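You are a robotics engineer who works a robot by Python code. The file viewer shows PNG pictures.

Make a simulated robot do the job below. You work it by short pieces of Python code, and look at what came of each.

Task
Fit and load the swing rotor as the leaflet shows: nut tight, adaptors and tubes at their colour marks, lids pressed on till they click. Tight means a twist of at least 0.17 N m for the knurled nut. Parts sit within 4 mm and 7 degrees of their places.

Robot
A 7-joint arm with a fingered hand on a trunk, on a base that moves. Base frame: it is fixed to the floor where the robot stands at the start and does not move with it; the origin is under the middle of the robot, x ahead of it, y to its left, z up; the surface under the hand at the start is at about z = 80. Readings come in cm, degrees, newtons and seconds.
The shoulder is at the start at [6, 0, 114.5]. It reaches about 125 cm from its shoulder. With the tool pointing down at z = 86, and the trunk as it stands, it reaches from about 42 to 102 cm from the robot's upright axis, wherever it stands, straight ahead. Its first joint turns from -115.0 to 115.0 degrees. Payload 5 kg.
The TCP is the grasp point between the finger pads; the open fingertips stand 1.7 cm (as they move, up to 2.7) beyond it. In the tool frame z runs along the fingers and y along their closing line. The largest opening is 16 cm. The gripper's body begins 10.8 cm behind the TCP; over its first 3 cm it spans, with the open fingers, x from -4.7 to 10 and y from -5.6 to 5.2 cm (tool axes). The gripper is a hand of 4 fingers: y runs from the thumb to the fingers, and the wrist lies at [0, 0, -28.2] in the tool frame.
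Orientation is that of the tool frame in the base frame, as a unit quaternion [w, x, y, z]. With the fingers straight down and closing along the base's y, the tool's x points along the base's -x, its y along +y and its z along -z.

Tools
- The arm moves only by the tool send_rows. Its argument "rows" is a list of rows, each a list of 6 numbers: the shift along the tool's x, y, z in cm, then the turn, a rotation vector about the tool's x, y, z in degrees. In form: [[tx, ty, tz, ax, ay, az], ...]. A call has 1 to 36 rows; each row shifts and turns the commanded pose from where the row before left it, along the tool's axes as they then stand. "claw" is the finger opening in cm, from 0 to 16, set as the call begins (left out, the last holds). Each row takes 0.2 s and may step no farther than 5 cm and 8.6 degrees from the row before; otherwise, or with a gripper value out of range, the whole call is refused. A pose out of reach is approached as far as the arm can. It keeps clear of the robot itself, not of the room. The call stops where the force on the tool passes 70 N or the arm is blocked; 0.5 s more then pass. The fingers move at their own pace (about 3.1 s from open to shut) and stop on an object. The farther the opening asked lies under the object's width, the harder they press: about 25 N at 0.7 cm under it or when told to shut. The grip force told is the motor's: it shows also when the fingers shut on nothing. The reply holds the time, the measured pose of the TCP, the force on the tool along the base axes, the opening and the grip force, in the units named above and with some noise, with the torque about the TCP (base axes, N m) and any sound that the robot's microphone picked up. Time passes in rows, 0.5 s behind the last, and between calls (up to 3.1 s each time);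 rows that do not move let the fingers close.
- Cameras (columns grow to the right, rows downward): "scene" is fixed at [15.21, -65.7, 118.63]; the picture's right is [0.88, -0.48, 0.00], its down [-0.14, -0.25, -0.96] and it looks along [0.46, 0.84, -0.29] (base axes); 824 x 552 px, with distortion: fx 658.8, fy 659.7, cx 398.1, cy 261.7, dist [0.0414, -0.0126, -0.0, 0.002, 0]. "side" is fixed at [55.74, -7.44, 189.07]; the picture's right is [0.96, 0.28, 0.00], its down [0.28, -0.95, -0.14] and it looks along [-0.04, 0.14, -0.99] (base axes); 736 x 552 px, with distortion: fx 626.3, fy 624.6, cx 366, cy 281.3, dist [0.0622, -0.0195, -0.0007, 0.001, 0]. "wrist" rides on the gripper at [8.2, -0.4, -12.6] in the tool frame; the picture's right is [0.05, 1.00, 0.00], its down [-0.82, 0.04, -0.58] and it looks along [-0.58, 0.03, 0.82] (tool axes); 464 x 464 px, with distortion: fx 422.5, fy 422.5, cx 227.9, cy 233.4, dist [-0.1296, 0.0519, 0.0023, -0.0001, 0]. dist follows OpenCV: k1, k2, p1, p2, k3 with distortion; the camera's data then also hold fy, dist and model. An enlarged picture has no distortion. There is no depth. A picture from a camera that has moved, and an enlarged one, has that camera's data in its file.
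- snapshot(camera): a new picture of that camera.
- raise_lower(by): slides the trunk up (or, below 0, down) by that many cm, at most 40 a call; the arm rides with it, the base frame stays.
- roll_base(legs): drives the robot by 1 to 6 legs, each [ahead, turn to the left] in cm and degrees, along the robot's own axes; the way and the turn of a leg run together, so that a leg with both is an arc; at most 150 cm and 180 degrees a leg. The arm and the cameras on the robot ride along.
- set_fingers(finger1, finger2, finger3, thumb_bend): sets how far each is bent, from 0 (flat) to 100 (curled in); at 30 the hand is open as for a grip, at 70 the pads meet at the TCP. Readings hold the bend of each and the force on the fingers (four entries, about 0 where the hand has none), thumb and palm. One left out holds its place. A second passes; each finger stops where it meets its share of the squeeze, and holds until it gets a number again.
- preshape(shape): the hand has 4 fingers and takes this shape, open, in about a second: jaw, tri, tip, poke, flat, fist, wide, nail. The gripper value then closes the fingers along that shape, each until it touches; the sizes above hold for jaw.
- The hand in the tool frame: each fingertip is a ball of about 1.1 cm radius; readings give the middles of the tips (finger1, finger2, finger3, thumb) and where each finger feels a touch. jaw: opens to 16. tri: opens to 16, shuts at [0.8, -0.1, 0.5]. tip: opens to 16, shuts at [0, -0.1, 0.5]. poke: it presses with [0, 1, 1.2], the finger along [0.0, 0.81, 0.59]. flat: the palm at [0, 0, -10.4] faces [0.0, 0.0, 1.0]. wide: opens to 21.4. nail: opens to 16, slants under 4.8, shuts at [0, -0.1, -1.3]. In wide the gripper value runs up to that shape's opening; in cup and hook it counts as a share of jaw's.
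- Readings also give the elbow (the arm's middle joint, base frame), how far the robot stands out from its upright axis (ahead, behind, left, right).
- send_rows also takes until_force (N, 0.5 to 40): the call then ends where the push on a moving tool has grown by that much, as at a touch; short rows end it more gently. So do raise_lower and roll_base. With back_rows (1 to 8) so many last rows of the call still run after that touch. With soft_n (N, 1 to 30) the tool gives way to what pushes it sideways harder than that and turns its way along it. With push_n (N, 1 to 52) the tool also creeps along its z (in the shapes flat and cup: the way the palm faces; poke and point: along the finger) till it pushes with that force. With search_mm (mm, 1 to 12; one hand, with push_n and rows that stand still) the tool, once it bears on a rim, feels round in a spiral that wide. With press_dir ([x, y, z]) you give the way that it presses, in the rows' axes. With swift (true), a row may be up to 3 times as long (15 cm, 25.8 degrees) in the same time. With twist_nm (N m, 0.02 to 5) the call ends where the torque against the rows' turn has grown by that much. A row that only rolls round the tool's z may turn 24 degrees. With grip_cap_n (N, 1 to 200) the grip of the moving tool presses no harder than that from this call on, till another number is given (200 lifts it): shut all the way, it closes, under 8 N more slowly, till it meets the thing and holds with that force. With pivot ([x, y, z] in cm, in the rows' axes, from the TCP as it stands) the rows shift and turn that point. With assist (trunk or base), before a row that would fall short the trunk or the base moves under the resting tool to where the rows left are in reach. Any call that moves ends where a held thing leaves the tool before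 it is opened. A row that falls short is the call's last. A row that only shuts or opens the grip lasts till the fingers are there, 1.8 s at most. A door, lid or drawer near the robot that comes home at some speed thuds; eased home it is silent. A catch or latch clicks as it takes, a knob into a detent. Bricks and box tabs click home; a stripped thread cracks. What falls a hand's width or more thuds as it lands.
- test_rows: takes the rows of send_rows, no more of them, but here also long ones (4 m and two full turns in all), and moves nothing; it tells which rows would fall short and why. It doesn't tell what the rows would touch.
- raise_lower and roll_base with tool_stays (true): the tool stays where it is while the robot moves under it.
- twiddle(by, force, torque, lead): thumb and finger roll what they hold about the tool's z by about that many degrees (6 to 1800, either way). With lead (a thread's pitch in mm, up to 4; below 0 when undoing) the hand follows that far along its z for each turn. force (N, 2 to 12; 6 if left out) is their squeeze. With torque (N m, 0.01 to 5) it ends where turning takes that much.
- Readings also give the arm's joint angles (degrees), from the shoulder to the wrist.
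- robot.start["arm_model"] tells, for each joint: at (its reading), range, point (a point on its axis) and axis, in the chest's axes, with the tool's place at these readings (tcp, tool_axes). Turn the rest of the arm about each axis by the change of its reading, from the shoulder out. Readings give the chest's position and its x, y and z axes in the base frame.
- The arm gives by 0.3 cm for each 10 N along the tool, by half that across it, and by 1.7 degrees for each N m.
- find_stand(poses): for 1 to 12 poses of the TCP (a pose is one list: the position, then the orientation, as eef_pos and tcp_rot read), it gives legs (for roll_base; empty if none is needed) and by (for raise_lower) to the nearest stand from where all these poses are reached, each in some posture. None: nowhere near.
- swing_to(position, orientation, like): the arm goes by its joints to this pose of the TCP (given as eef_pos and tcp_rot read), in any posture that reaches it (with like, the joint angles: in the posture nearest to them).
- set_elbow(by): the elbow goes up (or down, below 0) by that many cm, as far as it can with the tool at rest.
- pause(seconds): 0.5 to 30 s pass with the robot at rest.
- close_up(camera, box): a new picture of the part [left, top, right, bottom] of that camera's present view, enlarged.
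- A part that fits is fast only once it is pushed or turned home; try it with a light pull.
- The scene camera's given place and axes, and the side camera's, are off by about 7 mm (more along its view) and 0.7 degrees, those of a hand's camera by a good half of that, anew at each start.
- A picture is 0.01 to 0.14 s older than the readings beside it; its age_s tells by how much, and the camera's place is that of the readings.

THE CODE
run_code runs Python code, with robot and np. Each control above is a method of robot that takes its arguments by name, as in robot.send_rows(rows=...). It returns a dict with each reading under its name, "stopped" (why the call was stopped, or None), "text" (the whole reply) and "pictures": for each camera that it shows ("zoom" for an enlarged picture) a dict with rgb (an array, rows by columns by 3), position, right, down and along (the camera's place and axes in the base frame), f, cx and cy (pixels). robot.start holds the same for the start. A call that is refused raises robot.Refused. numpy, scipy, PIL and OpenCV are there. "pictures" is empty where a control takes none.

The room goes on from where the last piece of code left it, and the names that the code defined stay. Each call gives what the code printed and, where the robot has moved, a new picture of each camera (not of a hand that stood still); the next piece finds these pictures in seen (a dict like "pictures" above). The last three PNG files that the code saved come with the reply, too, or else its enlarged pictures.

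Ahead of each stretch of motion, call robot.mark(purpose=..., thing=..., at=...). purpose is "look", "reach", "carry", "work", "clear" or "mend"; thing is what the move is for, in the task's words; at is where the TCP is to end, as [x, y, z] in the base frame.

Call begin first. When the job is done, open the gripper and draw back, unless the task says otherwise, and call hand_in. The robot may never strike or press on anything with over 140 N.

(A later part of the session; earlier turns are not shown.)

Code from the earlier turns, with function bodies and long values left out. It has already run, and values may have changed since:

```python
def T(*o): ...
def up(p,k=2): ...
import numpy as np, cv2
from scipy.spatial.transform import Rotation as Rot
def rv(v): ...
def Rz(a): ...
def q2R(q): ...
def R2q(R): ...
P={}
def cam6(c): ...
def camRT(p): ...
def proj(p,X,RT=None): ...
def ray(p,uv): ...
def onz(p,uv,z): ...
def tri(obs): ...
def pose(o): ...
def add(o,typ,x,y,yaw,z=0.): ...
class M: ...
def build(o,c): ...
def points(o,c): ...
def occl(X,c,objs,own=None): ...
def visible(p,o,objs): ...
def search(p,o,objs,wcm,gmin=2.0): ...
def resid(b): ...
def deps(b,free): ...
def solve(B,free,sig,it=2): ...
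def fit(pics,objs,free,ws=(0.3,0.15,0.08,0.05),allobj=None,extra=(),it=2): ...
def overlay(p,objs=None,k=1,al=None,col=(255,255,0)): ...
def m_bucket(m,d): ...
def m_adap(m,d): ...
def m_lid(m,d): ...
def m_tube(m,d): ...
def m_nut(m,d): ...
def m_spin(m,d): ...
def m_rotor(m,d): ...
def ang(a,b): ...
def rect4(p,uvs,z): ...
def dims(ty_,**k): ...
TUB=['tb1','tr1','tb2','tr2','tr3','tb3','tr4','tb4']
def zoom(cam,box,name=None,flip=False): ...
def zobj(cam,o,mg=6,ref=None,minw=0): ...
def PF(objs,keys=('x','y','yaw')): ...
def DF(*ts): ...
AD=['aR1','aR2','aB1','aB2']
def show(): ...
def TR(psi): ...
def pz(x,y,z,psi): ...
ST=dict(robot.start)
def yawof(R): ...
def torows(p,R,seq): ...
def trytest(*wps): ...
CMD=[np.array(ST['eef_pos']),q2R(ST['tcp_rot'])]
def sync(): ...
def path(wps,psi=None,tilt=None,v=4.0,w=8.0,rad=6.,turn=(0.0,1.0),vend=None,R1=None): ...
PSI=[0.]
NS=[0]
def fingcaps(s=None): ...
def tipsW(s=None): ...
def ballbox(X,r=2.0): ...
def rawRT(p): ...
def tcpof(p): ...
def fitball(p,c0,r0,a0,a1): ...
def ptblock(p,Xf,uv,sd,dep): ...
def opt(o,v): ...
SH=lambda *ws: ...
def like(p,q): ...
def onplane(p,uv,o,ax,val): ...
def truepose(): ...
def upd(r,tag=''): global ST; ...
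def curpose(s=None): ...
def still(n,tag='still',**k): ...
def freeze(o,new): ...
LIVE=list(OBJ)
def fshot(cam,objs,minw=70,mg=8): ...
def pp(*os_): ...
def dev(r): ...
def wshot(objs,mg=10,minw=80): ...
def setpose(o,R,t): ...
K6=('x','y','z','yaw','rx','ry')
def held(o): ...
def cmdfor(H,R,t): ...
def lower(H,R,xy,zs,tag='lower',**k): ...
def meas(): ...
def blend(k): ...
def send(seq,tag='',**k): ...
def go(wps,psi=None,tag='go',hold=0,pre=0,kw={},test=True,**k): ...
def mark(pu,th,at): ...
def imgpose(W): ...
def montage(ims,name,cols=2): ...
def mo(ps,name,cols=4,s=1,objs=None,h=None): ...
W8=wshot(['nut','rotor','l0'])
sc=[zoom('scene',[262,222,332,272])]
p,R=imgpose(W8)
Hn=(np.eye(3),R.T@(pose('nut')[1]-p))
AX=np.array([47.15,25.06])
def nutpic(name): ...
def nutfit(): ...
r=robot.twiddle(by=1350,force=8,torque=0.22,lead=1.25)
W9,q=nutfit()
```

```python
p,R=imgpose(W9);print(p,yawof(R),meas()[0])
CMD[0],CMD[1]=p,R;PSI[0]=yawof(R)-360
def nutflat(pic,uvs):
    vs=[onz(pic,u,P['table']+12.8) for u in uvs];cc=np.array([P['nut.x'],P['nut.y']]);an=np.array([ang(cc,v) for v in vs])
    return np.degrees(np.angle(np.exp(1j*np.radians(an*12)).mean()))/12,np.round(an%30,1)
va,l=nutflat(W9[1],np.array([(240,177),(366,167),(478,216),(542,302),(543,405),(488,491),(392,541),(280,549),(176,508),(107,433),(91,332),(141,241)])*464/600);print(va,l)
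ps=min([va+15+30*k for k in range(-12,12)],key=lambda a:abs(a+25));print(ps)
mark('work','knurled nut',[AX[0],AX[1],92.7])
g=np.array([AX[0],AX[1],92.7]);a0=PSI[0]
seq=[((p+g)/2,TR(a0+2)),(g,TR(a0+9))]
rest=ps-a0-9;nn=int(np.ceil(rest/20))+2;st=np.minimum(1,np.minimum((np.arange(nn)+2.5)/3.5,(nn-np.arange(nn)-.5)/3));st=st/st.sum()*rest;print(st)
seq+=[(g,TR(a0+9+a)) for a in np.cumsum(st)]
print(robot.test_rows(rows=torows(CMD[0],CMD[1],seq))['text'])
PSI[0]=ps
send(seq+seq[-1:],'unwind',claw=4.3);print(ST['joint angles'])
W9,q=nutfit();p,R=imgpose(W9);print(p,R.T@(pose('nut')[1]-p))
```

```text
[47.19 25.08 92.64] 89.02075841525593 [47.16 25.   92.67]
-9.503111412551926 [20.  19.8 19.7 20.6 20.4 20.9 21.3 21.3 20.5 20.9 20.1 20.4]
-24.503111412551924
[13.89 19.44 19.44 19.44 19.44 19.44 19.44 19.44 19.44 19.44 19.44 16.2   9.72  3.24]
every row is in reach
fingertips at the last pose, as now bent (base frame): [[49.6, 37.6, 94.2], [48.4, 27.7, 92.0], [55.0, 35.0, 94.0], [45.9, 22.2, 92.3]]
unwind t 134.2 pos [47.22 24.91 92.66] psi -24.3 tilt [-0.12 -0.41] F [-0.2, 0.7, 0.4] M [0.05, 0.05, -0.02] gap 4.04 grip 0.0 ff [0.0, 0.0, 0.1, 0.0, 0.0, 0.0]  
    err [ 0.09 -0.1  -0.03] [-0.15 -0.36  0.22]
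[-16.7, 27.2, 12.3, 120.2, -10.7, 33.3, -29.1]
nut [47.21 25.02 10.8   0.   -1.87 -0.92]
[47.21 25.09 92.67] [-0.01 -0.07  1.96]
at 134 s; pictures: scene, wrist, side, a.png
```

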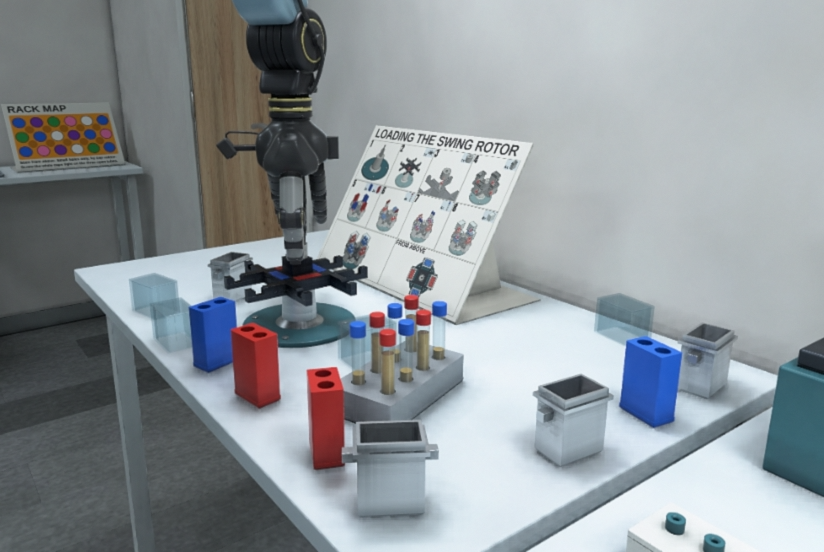

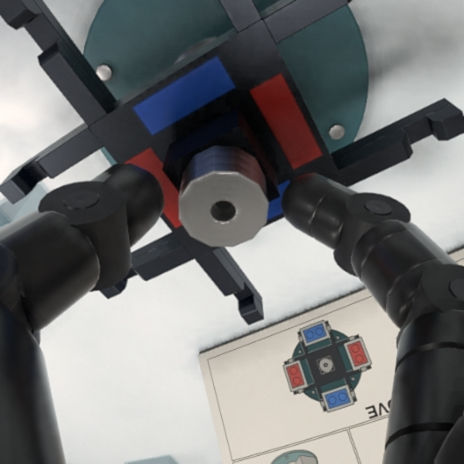

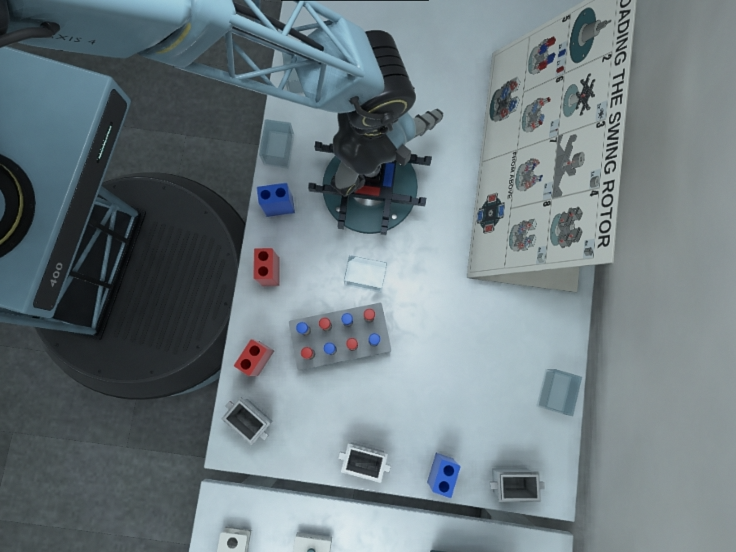

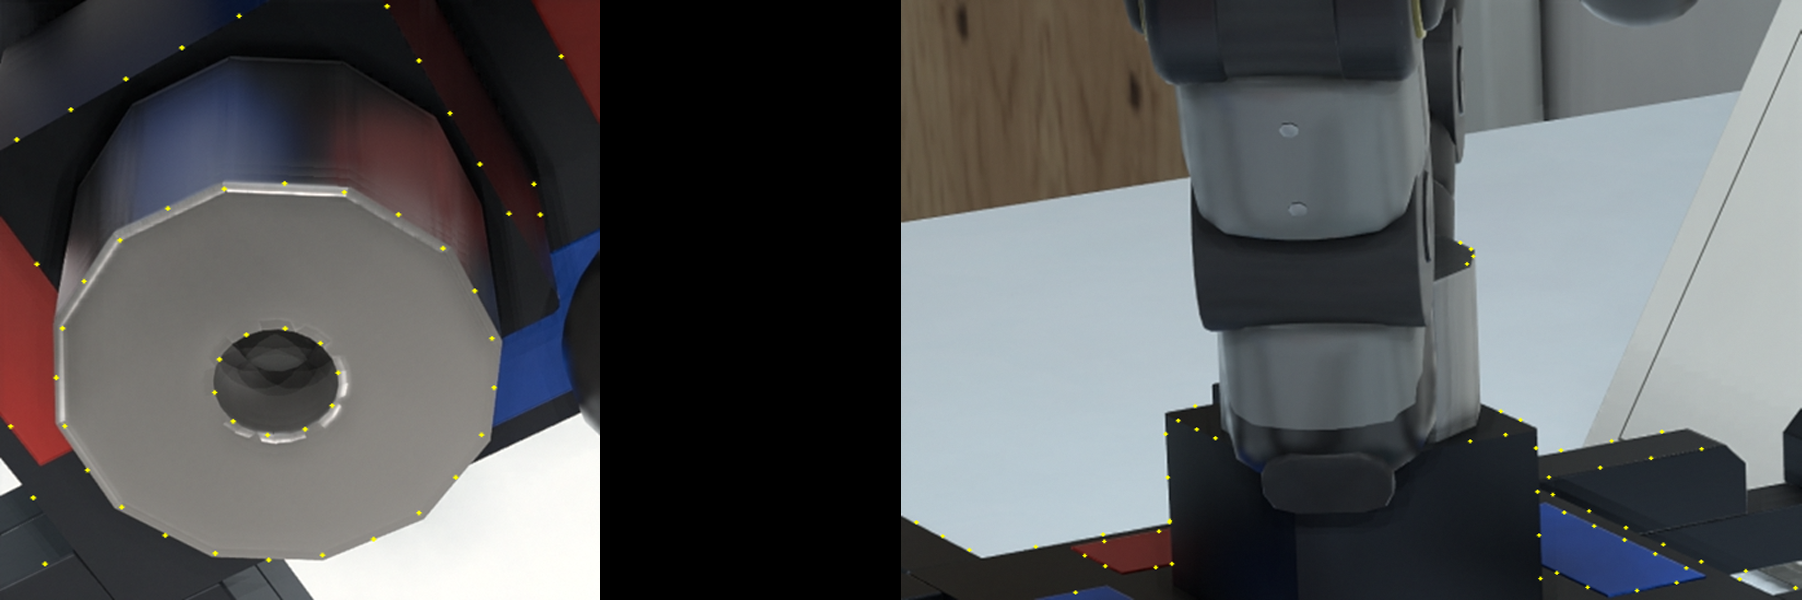

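```python
setpose('nut',np.eye(3),np.array([47.16,25.09,P['table']+10.8]))
CMD[0],CMD[1]=p,R
still(1,'close',claw=2.2)
R1=CMD[1].copy();p1=CMD[0].copy();a0=PSI[0]
r=robot.send_rows(rows=[[0,0,0,0,0,2.5]]*36,twist_nm=0.22);upd(r,'tighten')
CMD[0],CMD[1]=meas();PSI[0]=yawof(CMD[1]);print(PSI,ST['fingertips'])
W9,q=nutfit()
```

```text
close t 135.7 pos [47.2  24.97 92.57] psi -24.5 tilt [ 0.08 -0.32] F [1.4, 3.1, 0.5] M [0.07, -0.01, 0.01] gap 2.71 grip 18.9 ff [0.1, 18.6, 0.0, 0.0, 16.2, 0.0]  
   > mean force: [0.36, 0.5, 0.16]
   > touch: [-, [-0.01, 1.51, 0.56], -, [0.06, -1.59, 0.26]]
    err [ 0.01 -0.1  -0.08] [ 0.09  0.1  -0.16]
tighten t 138.6 pos [47.2  24.96 92.59] psi -39.0 tilt [ 0.18 -0.32] F [0.6, 0.9, 0.1] M [0.08, -0.03, 0.12] gap 2.73 grip 19.4 ff [0.1, 18.9, 0.0, 0.0, 16.1, 0.0] STOP: stopped in row 7: the torque grew by the amount asked; the commanded pose is now the measured one
   > touch: [-, [0.03, 1.6, 0.7], -, [0.02, -1.58, 0.3]]
   > stopped in row 7: the torque grew by the amount asked; the commanded pose is now the measured one
[-39.006228794120474] [[3.01, 9.53, 0.35], [0.02, 2.31, 0.56], [-3.02, 10.77, -0.13], [0.0, -2.56, 0.29]]
nut [47.23 25.04 10.78  0.   -0.77 -1.57]
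at 139 s; pictures: scene, wrist, side, a.png
```

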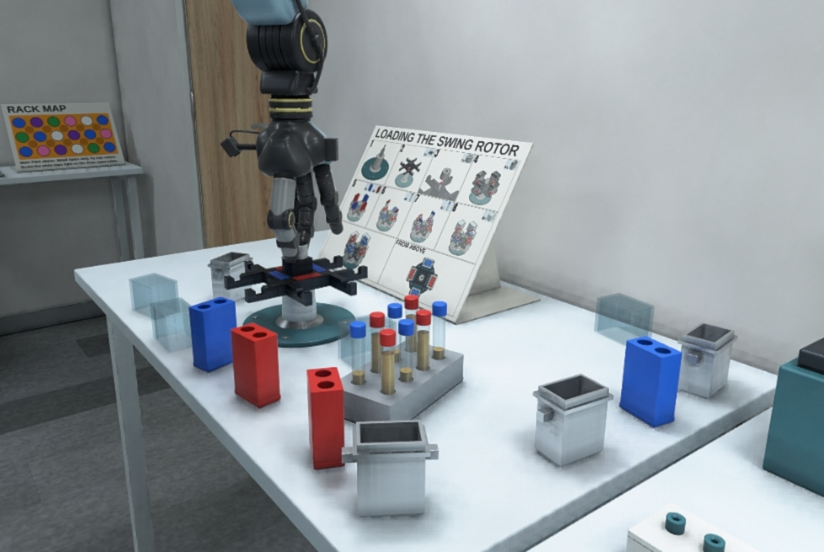

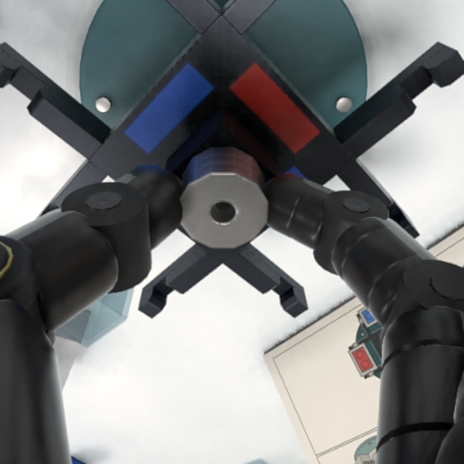

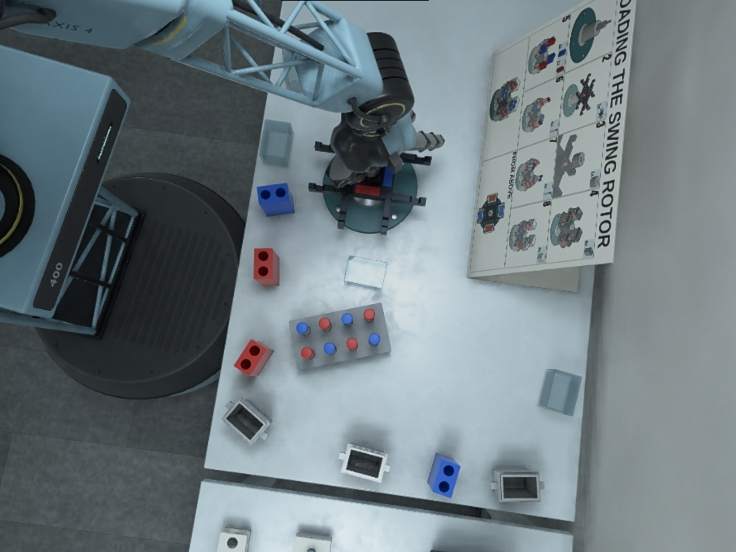

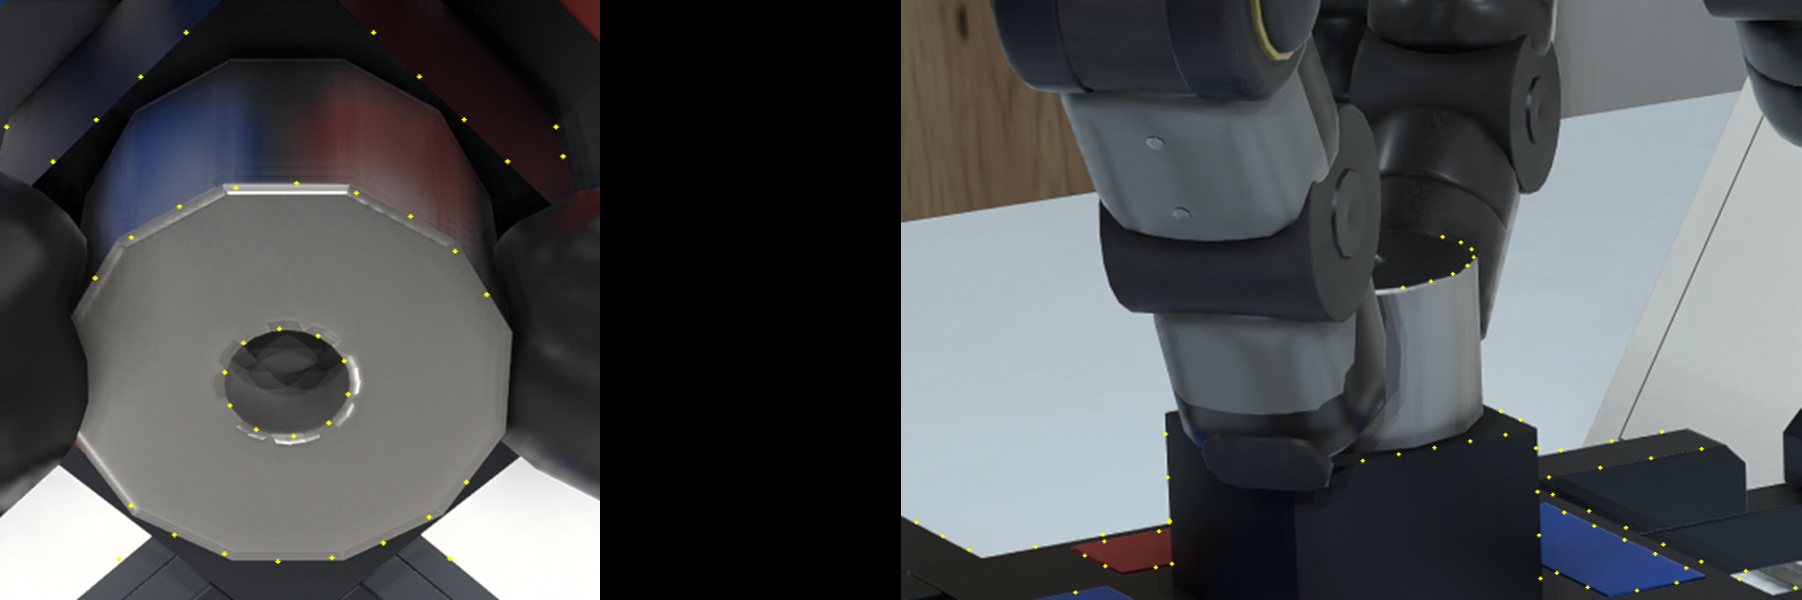

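```python
r=robot.send_rows(rows=[[0,0,0,0,0,1.0]]*3+[[0]*6]*2);upd(r,'tighten2');print(r['text'])
CMD[0],CMD[1]=meas();PSI[0]=yawof(CMD[1])
W9,q=nutfit()
```

```text
tighten2 t 139.7 pos [47.22 25.12 92.64] psi -41.7 tilt [ 0.6  -0.57] F [1.6, 2.1, 0.1] M [0.12, -0.02, 0.24] gap 2.77 grip 19.6 ff [0.1, 20.2, 0.1, 0.0, 16.1, 0.0]  
   > mean force: [1.44, 2.53, 0.37]
   > touch: [-, [0.0, 1.59, 0.69], -, [0.05, -1.52, 0.32]]
time_s: 139.7
eef_pos: [47.25, 25.11, 92.5]
tcp_rot: [0.002, 0.356, 0.935, 0.005]
ft_force: [1.6, 2.1, 0.1]
mean force: [1.44, 2.53, 0.37]
ft_torque: [0.12, -0.02, 0.24]
finger_gap: 2.77
grip_force: 19.6
shape: tip
bend: [27.0, 64.0, 15.0, 63.0]
finger forces: [0.1, 20.2, 0.1, 0.0, 16.1, 0.0]
fingertips: [[3.01, 9.53, 0.35], [0.02, 2.31, 0.56], [-3.02, 10.77, -0.13], [0.0, -2.56, 0.29]]
touch: [-, [0.0, 1.59, 0.69], -, [0.05, -1.52, 0.32]]
joint angles: [-19.7, 26.9, 8.4, 120.6, -6.6, 32.3, -15.5]
elbow: [22.41, 9.41, 157.04]
joints allow a turn about the tool's z of: [250.0, -210.0]
trunk travel left (down, up): [-50.0, 49.0]
robot x, y, heading: [-7.7, -0.06, 0.1]
stands out: [66.4, 31.0, 35.7, 35.0]
chest position: [-7.88, 0.05, 114.57]
chest axes: [[1.0, 0.001, -0.0001], [-0.001, 1.0, -0.0003], [0.0001, 0.0003, 1.0]]
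nut [47.23 25.02 10.78  0.   -1.22 -1.19]
at 140 s; pictures: scene, wrist, side, a.png
```

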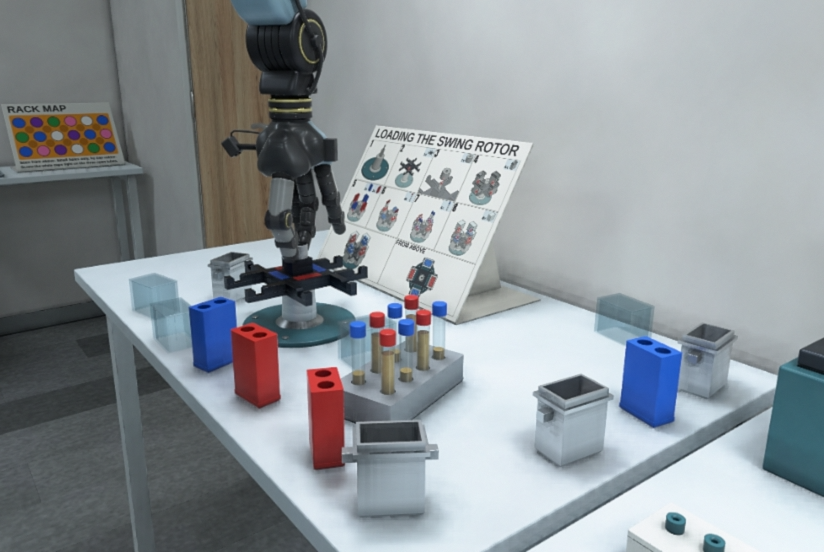

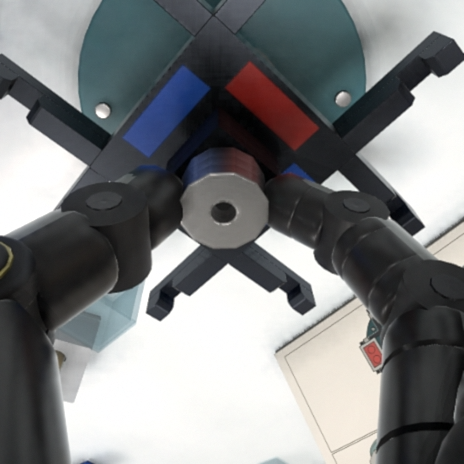

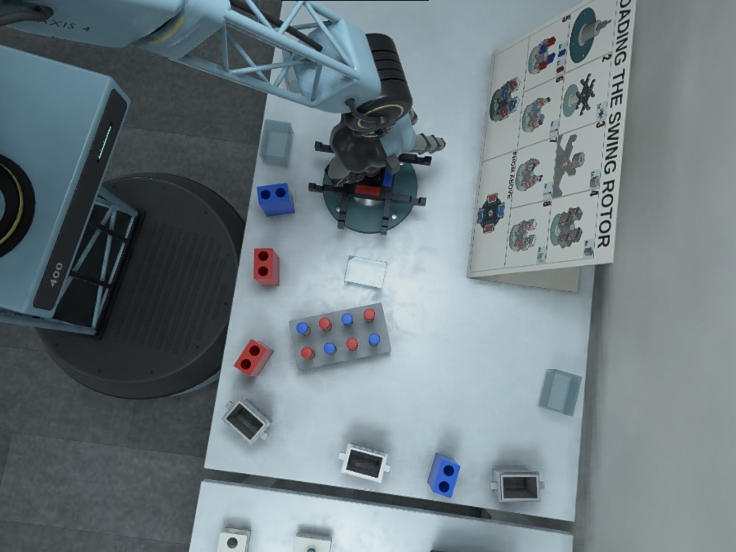

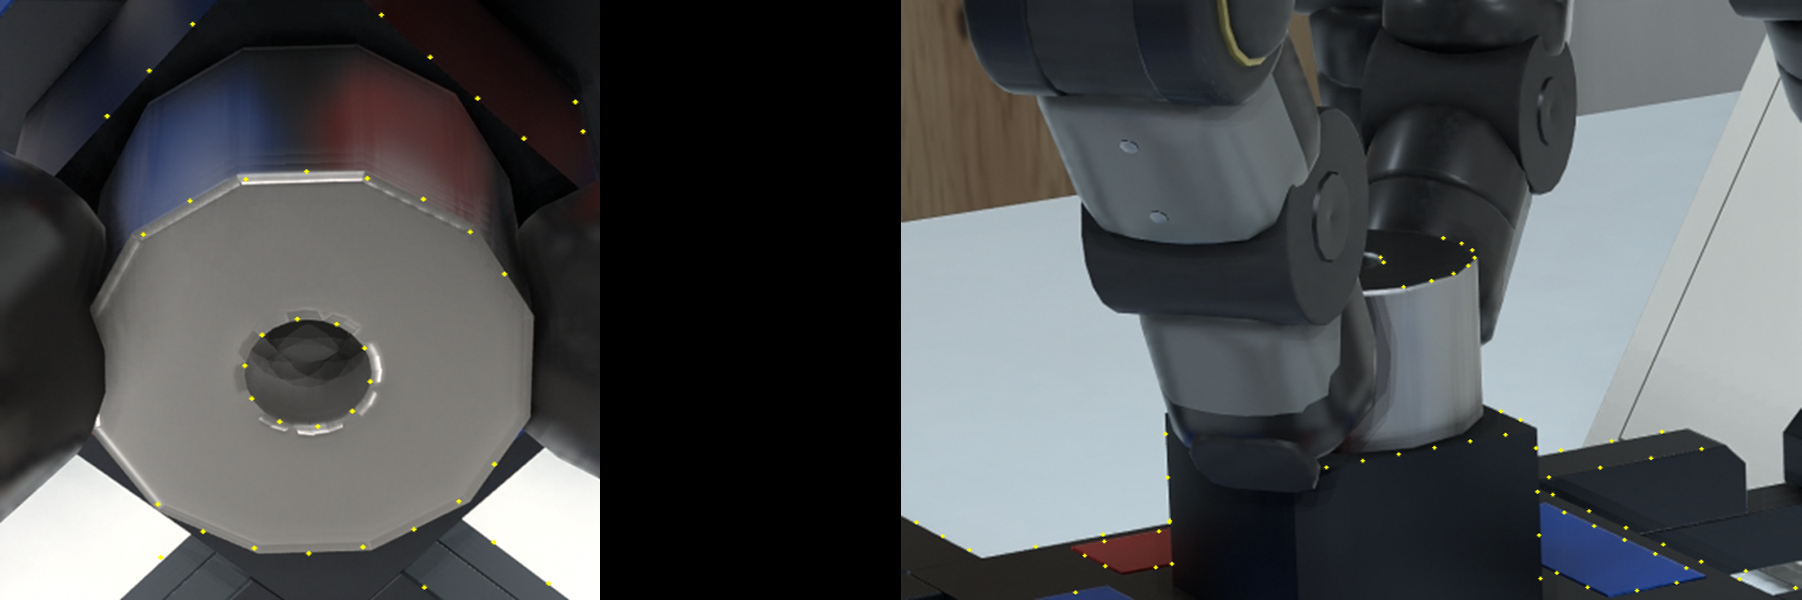

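```python
setpose('nut',np.eye(3),np.array([47.16,25.09,P['table']+10.8]))
mark('clear','knurled nut',CMD[0]+[0,0,4])
upd(robot.preshape(shape='jaw'),'jaw');CMD[0],CMD[1]=meas()
def opos(o): return pose(o)[1]
g=opos('b0')+[0,0,7.35];ps=P['b0.yaw']-90;c=CMD[0].copy()
mark('reach','bucket',g)
go([(c[0],c[1],97.5),(g[0],g[1],96.5),g+[0,0,2.6]],ps,turn=(0.15,0.8),rad=5,hold=1,kw=dict(claw=8.6))
print(ST['fingertips'])
def locate(o,static,keys=('x','y','yaw'),cams=('scene','side'),ws=(0.35,0.15,0.07),name='a.png',zw=None):
    W=wshot([o]+list(zw or []));fx=[p for c in cams for p in fshot(c,[o])]
    fit(W,static,SH(W),ws=(0.25,0.12))
    B,sd=fit(W+fx,[o]+static,PF([o],keys)+SH(W),ws=ws);pp(o)
    q=[(b['p']['cam'],len(b['i']),b['nv'],int((abs(resid(b))<0.04).sum())) for b in B if b['o']==o];print('   inliers',q,'shot',cam6(W[0]['shot']))
    p,R=imgpose(W);Ro,to=pose(o);print('   tcp',p,'cmd err',p-CMD[0],np.degrees(Rot.from_matrix(R@CMD[1].T).as_rotvec()),'obj in tool',R.T@(to-p))
    if name: mo(W[:2]+fx,name,2,h=560)
    return W,fx,p,R
W,fx,p,R=locate('b0',['rotor','spin','l1','l2']);pp('b0_0')
```

```text
jaw t 140.6 pos [47.1  24.84 92.61] psi -42.1 tilt [ 0.48 -0.47] F [0.1, -1.0, 0.1] M [-0.02, 0.01, 0.01] gap 15.93 grip 0.0 ff [0.0, 0.0, 0.0, 0.0, 0.0, 0.1]  
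go[10] t 142.9 pos [41.59 42.61 89.71] psi -50.5 tilt [-0.31  0.08] F [0.8, 0.5, -0.2] M [0.01, -0.04, 0.01] gap 8.66 grip 0.1 ff [0.0, 0.0, 0.1, 0.1, 0.0, 0.0]  
    err [ 0.06  0.16 -0.03] [-0.36  0.01  0.14]
[[3.0, 5.29, 0.57], [-0.06, 5.27, 0.76], [-2.98, 5.41, 0.6], [-0.05, -5.58, 0.32]]
b0 [41.55 42.48  0.   39.45  0.    0.  ]
   inliers [('wrist', 113, 118, 103), ('wrist', 112, 118, 106), ('scene', 89, 92, 86), ('side', 131, 137, 122)] shot [ 0.11  0.07 -0.1  -0.04  0.02 -0.03]
   tcp [41.68 42.68 89.84] cmd err [ 0.11  0.13 -0.01] [-0.19  0.05  0.09] obj in tool [-0.03 -0.18  9.93]
b0_0 [41.55 42.49  0.   39.41  0.    0.  ]
at 143 s; pictures: scene, wrist, side, a.png
```

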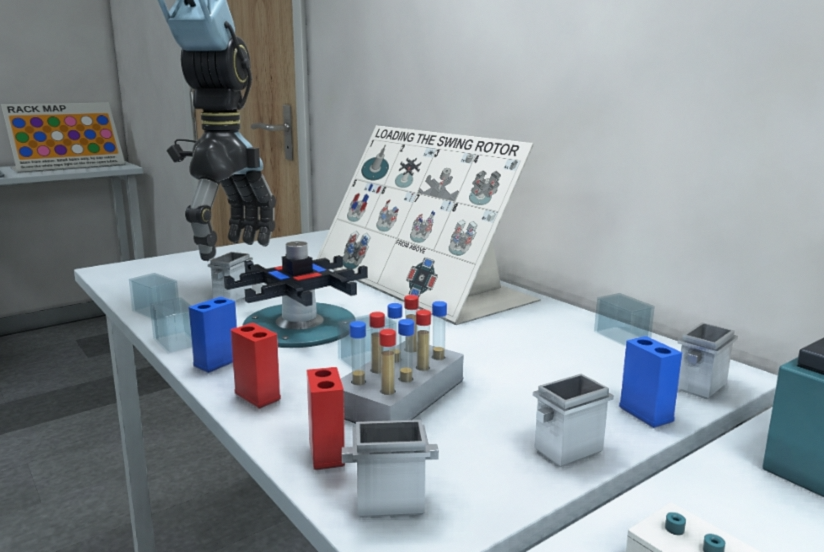

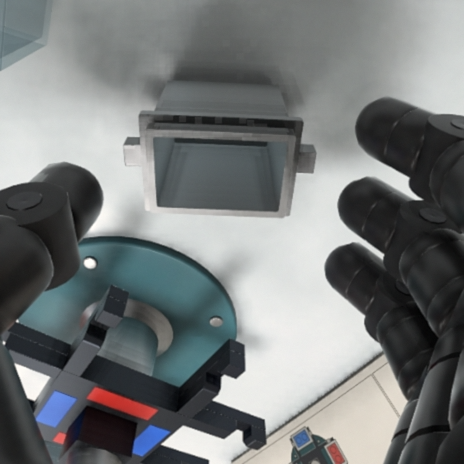

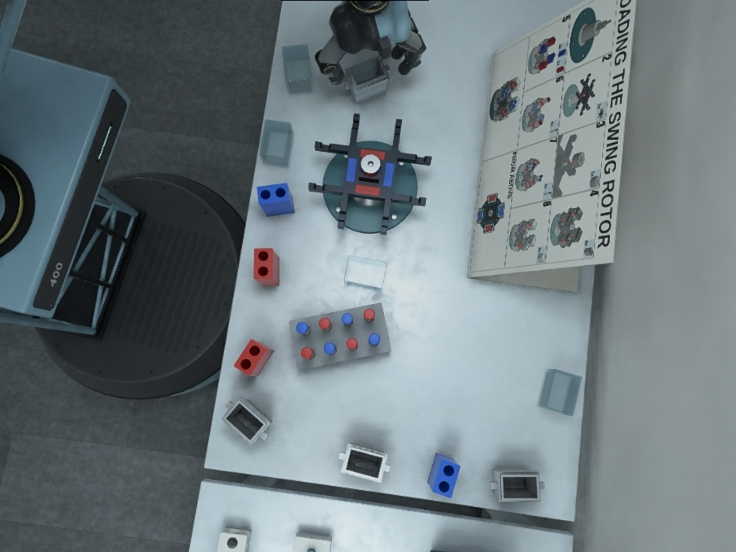

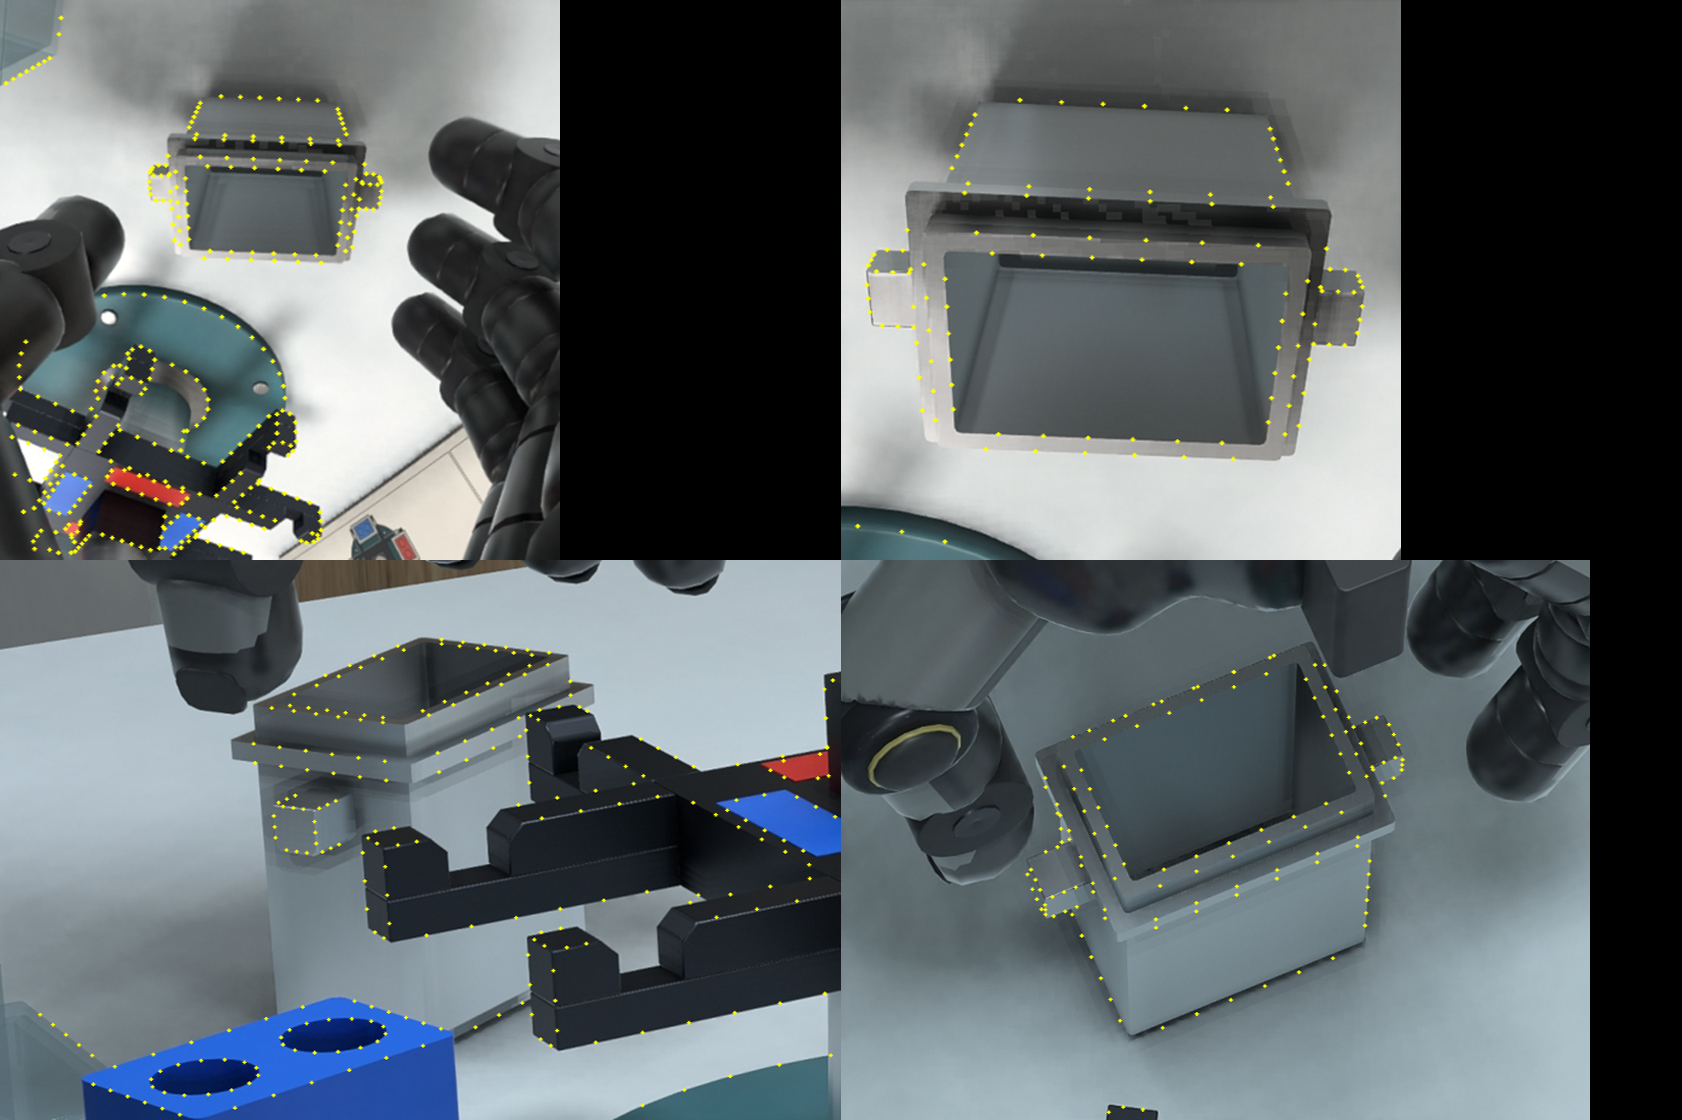

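```python
def shotstats():
    A_=np.array([cam6('s%d'%i) for i in range(4,NS[0]+1)]);A_=A_[abs(A_).sum(1)>0];return A_
A_=shotstats();print(A_);m=A_.mean(0);print(m,A_.std(0))
def recentre(m):
    for i in range(6):
        P['wrist.c%d'%i]+=m[i]
        for s in range(0,NS[0]+1):
            if abs(cam6('s%d'%s)).sum()>0: P['s%d.c%d'%(s,i)]-=m[i]
recentre(m*0.7)
p,R=imgpose(W);CMD[0],CMD[1]=p,R
g=opos('b0')+[0,0,7.35];ps=P['b0.yaw']-90
go([g],ps,v=0.6,kw=dict(until_force=5))
W,fx,p,R=locate('b0',['rotor','spin','l1','l2'],cams=(),name=None)
```

```text
[[ 0.05  0.02 -0.03  0.08 -0.03  0.03]
 [ 0.11 -0.11  0.02  0.04  0.02 -0.02]
 [ 0.11 -0.02 -0.    0.01  0.04 -0.01]
 [ 0.19 -0.04  0.01  0.08  0.02 -0.  ]
 [ 0.08 -0.08 -0.01  0.02  0.03 -0.07]
 [ 0.05  0.05 -0.    0.07  0.    0.05]
 [-0.11  0.03  0.07 -0.03 -0.09  0.03]
 [ 0.15 -0.05 -0.05 -0.    0.04  0.01]
 [ 0.09 -0.04 -0.03 -0.01  0.03  0.01]
 [-0.05 -0.02  0.05 -0.03 -0.03  0.01]
 [ 0.11  0.07 -0.1  -0.04  0.02 -0.03]]
[ 0.07 -0.02 -0.01  0.02  0.    0.  ] [0.08 0.05 0.04 0.04 0.04 0.03]
go[7] t 144.8 pos [41.47 42.42 87.37] psi -50.9 tilt [ 0.21 -0.21] F [0.0, 0.3, -0.5] M [0.02, 0.01, -0.04] gap 8.65 grip 0.2 ff [0.1, 0.0, 0.1, 0.0, 0.1, 0.0]  
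    err [-0.03 -0.03  0.12] [ 0.11 -0.23 -0.38]
b0 [41.55 42.46  0.   39.51  0.    0.  ]
   inliers [('wrist', 110, 117, 103), ('wrist', 108, 117, 101)] shot [ 0.05 -0.03  0.06  0.03 -0.   -0.02]
   tcp [41.51 42.45 87.29] cmd err [-0.02 -0.02 -0.02] [ 0.18 -0.09 -0.21] obj in tool [-0.02  0.    7.38]
at 145 s; pictures: scene, wrist, side, 265_zoom.png
```

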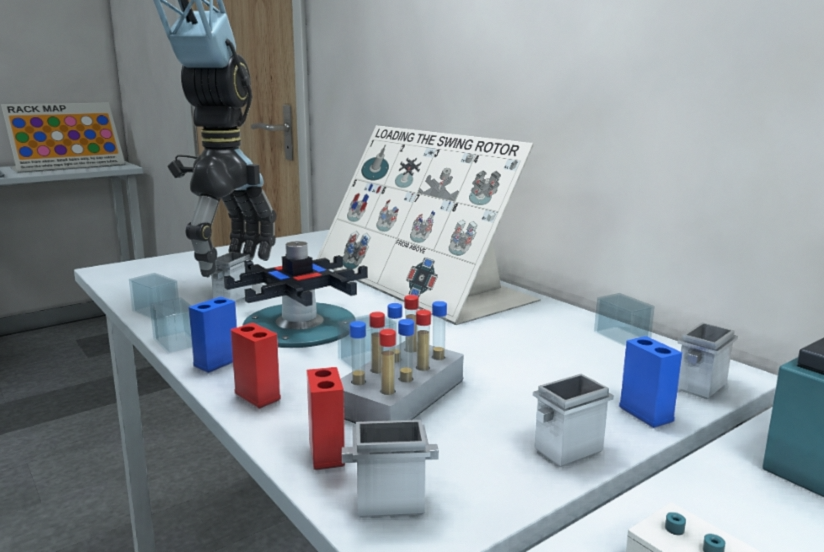

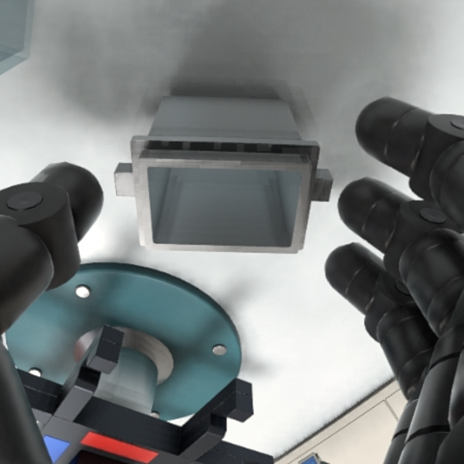

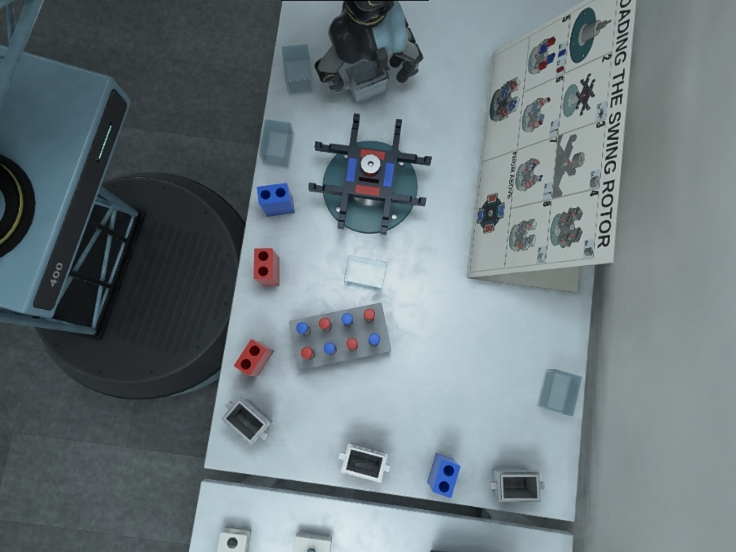

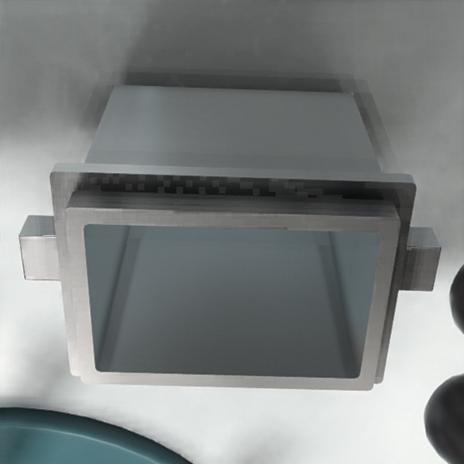

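```python
CMD[0],CMD[1]=p,R
still(1,'close',claw=5.6,grip_cap_n=15)
print(ST['fingertips'],ST['bend'])
W,fx,p,R=locate('b0',['rotor','spin','l1','l2'],keys=K6)
```

```text
close t 146.3 pos [41.45 42.42 87.42] psi -50.9 tilt [ 0.23 -0.24] F [0.2, -0.3, 0.6] M [0.01, -0.04, -0.03] gap 5.65 grip 7.4 ff [2.9, 5.9, 3.5, 0.0, 9.1, 0.0]  
   > mean force: [-0.14, -0.22, 0.13]
   > touch: [[2.23, 3.34, 0.89], [-0.26, 4.09, 1.7], [-2.27, 3.3, 0.84], [0.04, -3.16, 0.73]]
    err [-0.02 -0.    0.14] [-0.11 -0.07 -0.01]
[[2.98, 3.37, 0.48], [-0.02, 4.18, 0.7], [-3.03, 3.47, 0.57], [0.07, -4.13, 0.38]] [58.0, 54.0, 58.0, 55.0]
b0 [41.56 42.49  0.02 39.34 -0.23  0.06]
   inliers [('wrist', 72, 73, 67), ('wrist', 70, 73, 64), ('scene', 60, 62, 57), ('side', 68, 80, 66)] shot [ 0.06 -0.04  0.05  0.02  0.   -0.  ]
   tcp [41.48 42.46 87.35] cmd err [-0.02  0.01  0.  ] [ 0.06 -0.02 -0.  ] obj in tool [-0.04  0.03  7.42]
at 146 s; pictures: scene, wrist, side, a.png
```

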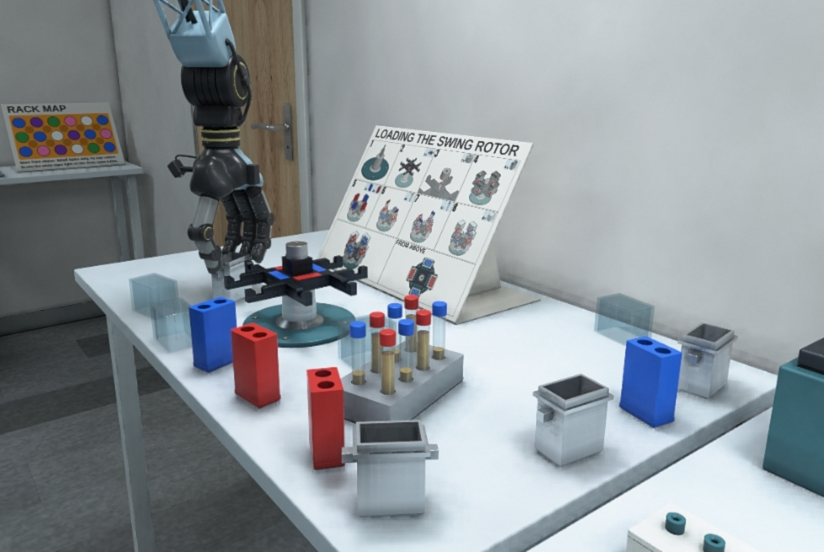

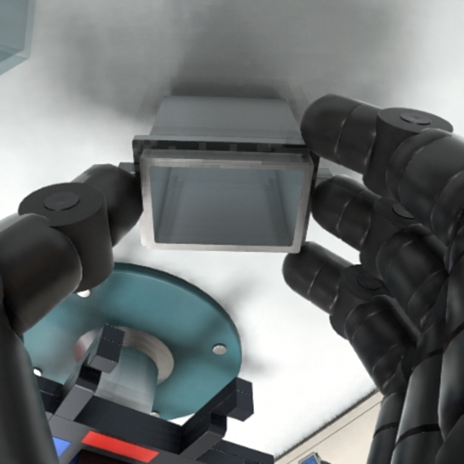

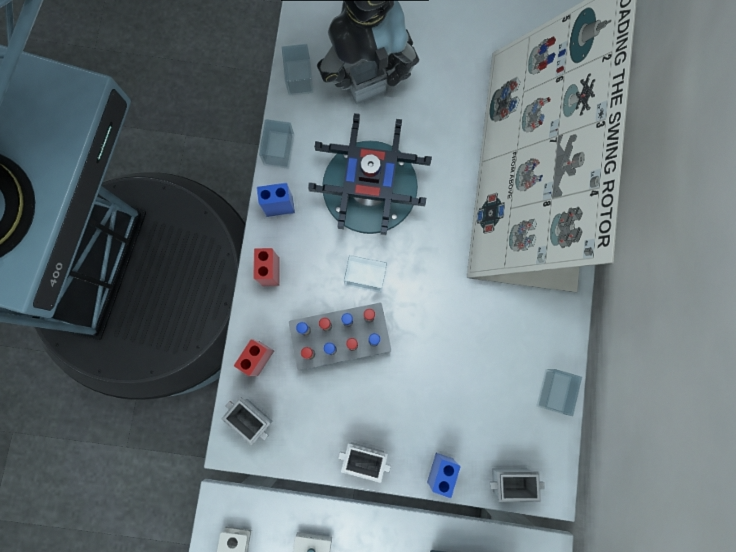

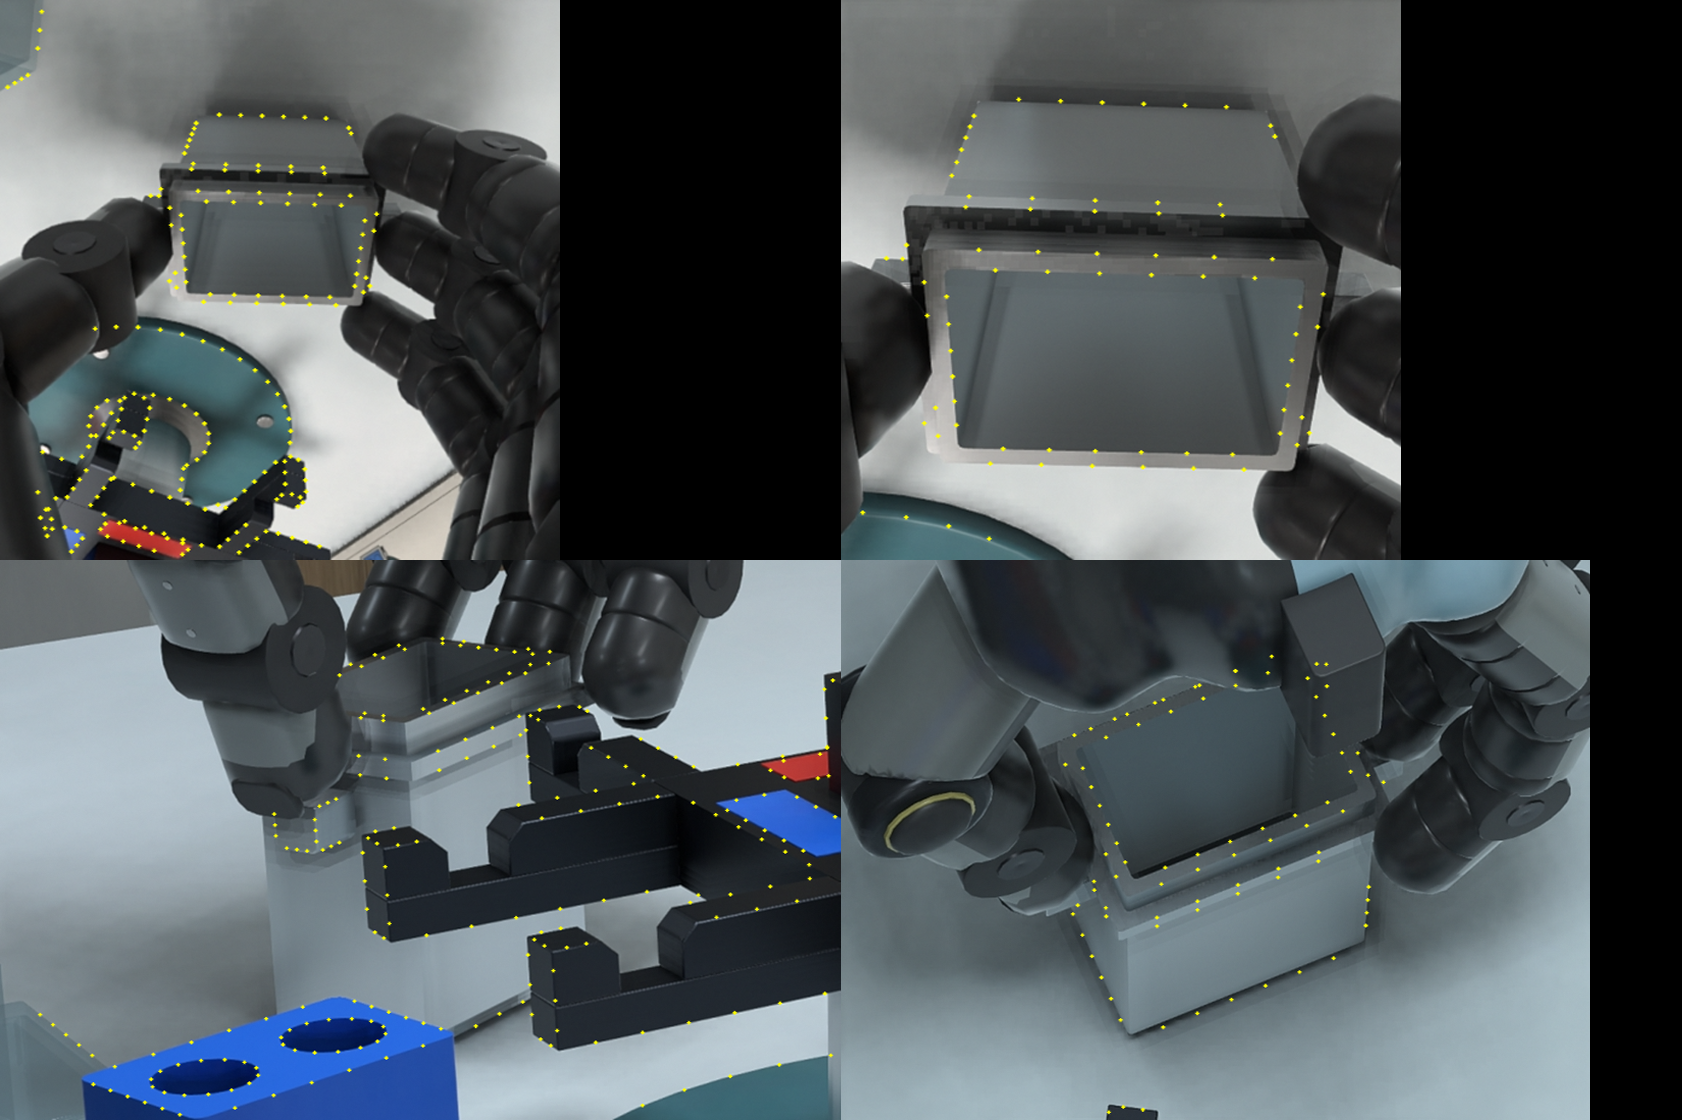

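```python
CMD[0],CMD[1]=p,R
still(1,'squeeze',claw=5.0,grip_cap_n=16)
print(ST['fingertips'],ST['bend'])
mark('carry','bucket',[45.96,32.97,90.3])
c=CMD[0].copy()
send([(c+[0,0,z],CMD[1]) for z in(0.3,0.8,1.5)],'lift')
print(ST['fingertips'],ST['bend'])
P['b0.z']+=1.5
W,fx,p,R=locate('b0',['rotor','spin','l1','l2'],keys=K6)
```

```text
squeeze t 147.0 pos [41.38 42.42 87.45] psi -51.0 tilt [ 0.21 -0.32] F [-0.6, 0.1, 3.2] M [0.03, 0.0, -0.01] gap 5.43 grip 16.0 ff [3.6, 9.2, 3.9, 0.0, 11.8, 0.0]  
   > mean force: [-0.24, -0.73, 1.71]
   > touch: [[2.31, 3.16, 1.02], [-0.17, 4.22, 1.83], [-2.36, 3.24, 1.1], [-0.01, -3.11, 0.88]]
    err [-0.08  0.03  0.09] [-0.08 -0.08 -0.05]
[[3.06, 3.23, 0.56], [0.01, 4.22, 0.71], [-3.02, 3.18, 0.57], [0.01, -3.99, 0.43]] [60.0, 54.0, 60.0, 56.0]
lift t 148.1 pos [41.29 42.35 88.88] psi -51.0 tilt [ 0.06 -0.24] F [-0.4, 0.3, 0.6] M [0.0, 0.0, 0.02] gap 5.0 grip 2.2 ff [0.0, 0.3, 0.1, 0.0, 0.0, 0.0]  
   > touch: [-, [-0.05, 3.48, 1.69], -, -]
    err [-0.14 -0.11 -0.04] [-0.21 -0.02 -0.02]
[[3.03, 3.31, 0.63], [0.01, 3.77, 0.61], [-3.07, 3.32, 0.57], [0.01, -3.8, 0.39]] [59.0, 57.0, 59.0, 57.0]
b0 [41.29 42.75  1.47 38.07  2.    1.83]
   inliers [('wrist', 25, 59, 14), ('wrist', 23, 59, 17), ('scene', 27, 65, 21), ('side', 19, 64, 14)] shot [ 0.17 -0.    0.08  0.02  0.08 -0.03]
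   tcp [41.46 42.46 88.83] cmd err [ 0.04  0.04 -0.01] [-0.05 -0.02  0.03] obj in tool [0.35 0.01 7.44]
at 148 s; pictures: scene, wrist, side, a.png
```

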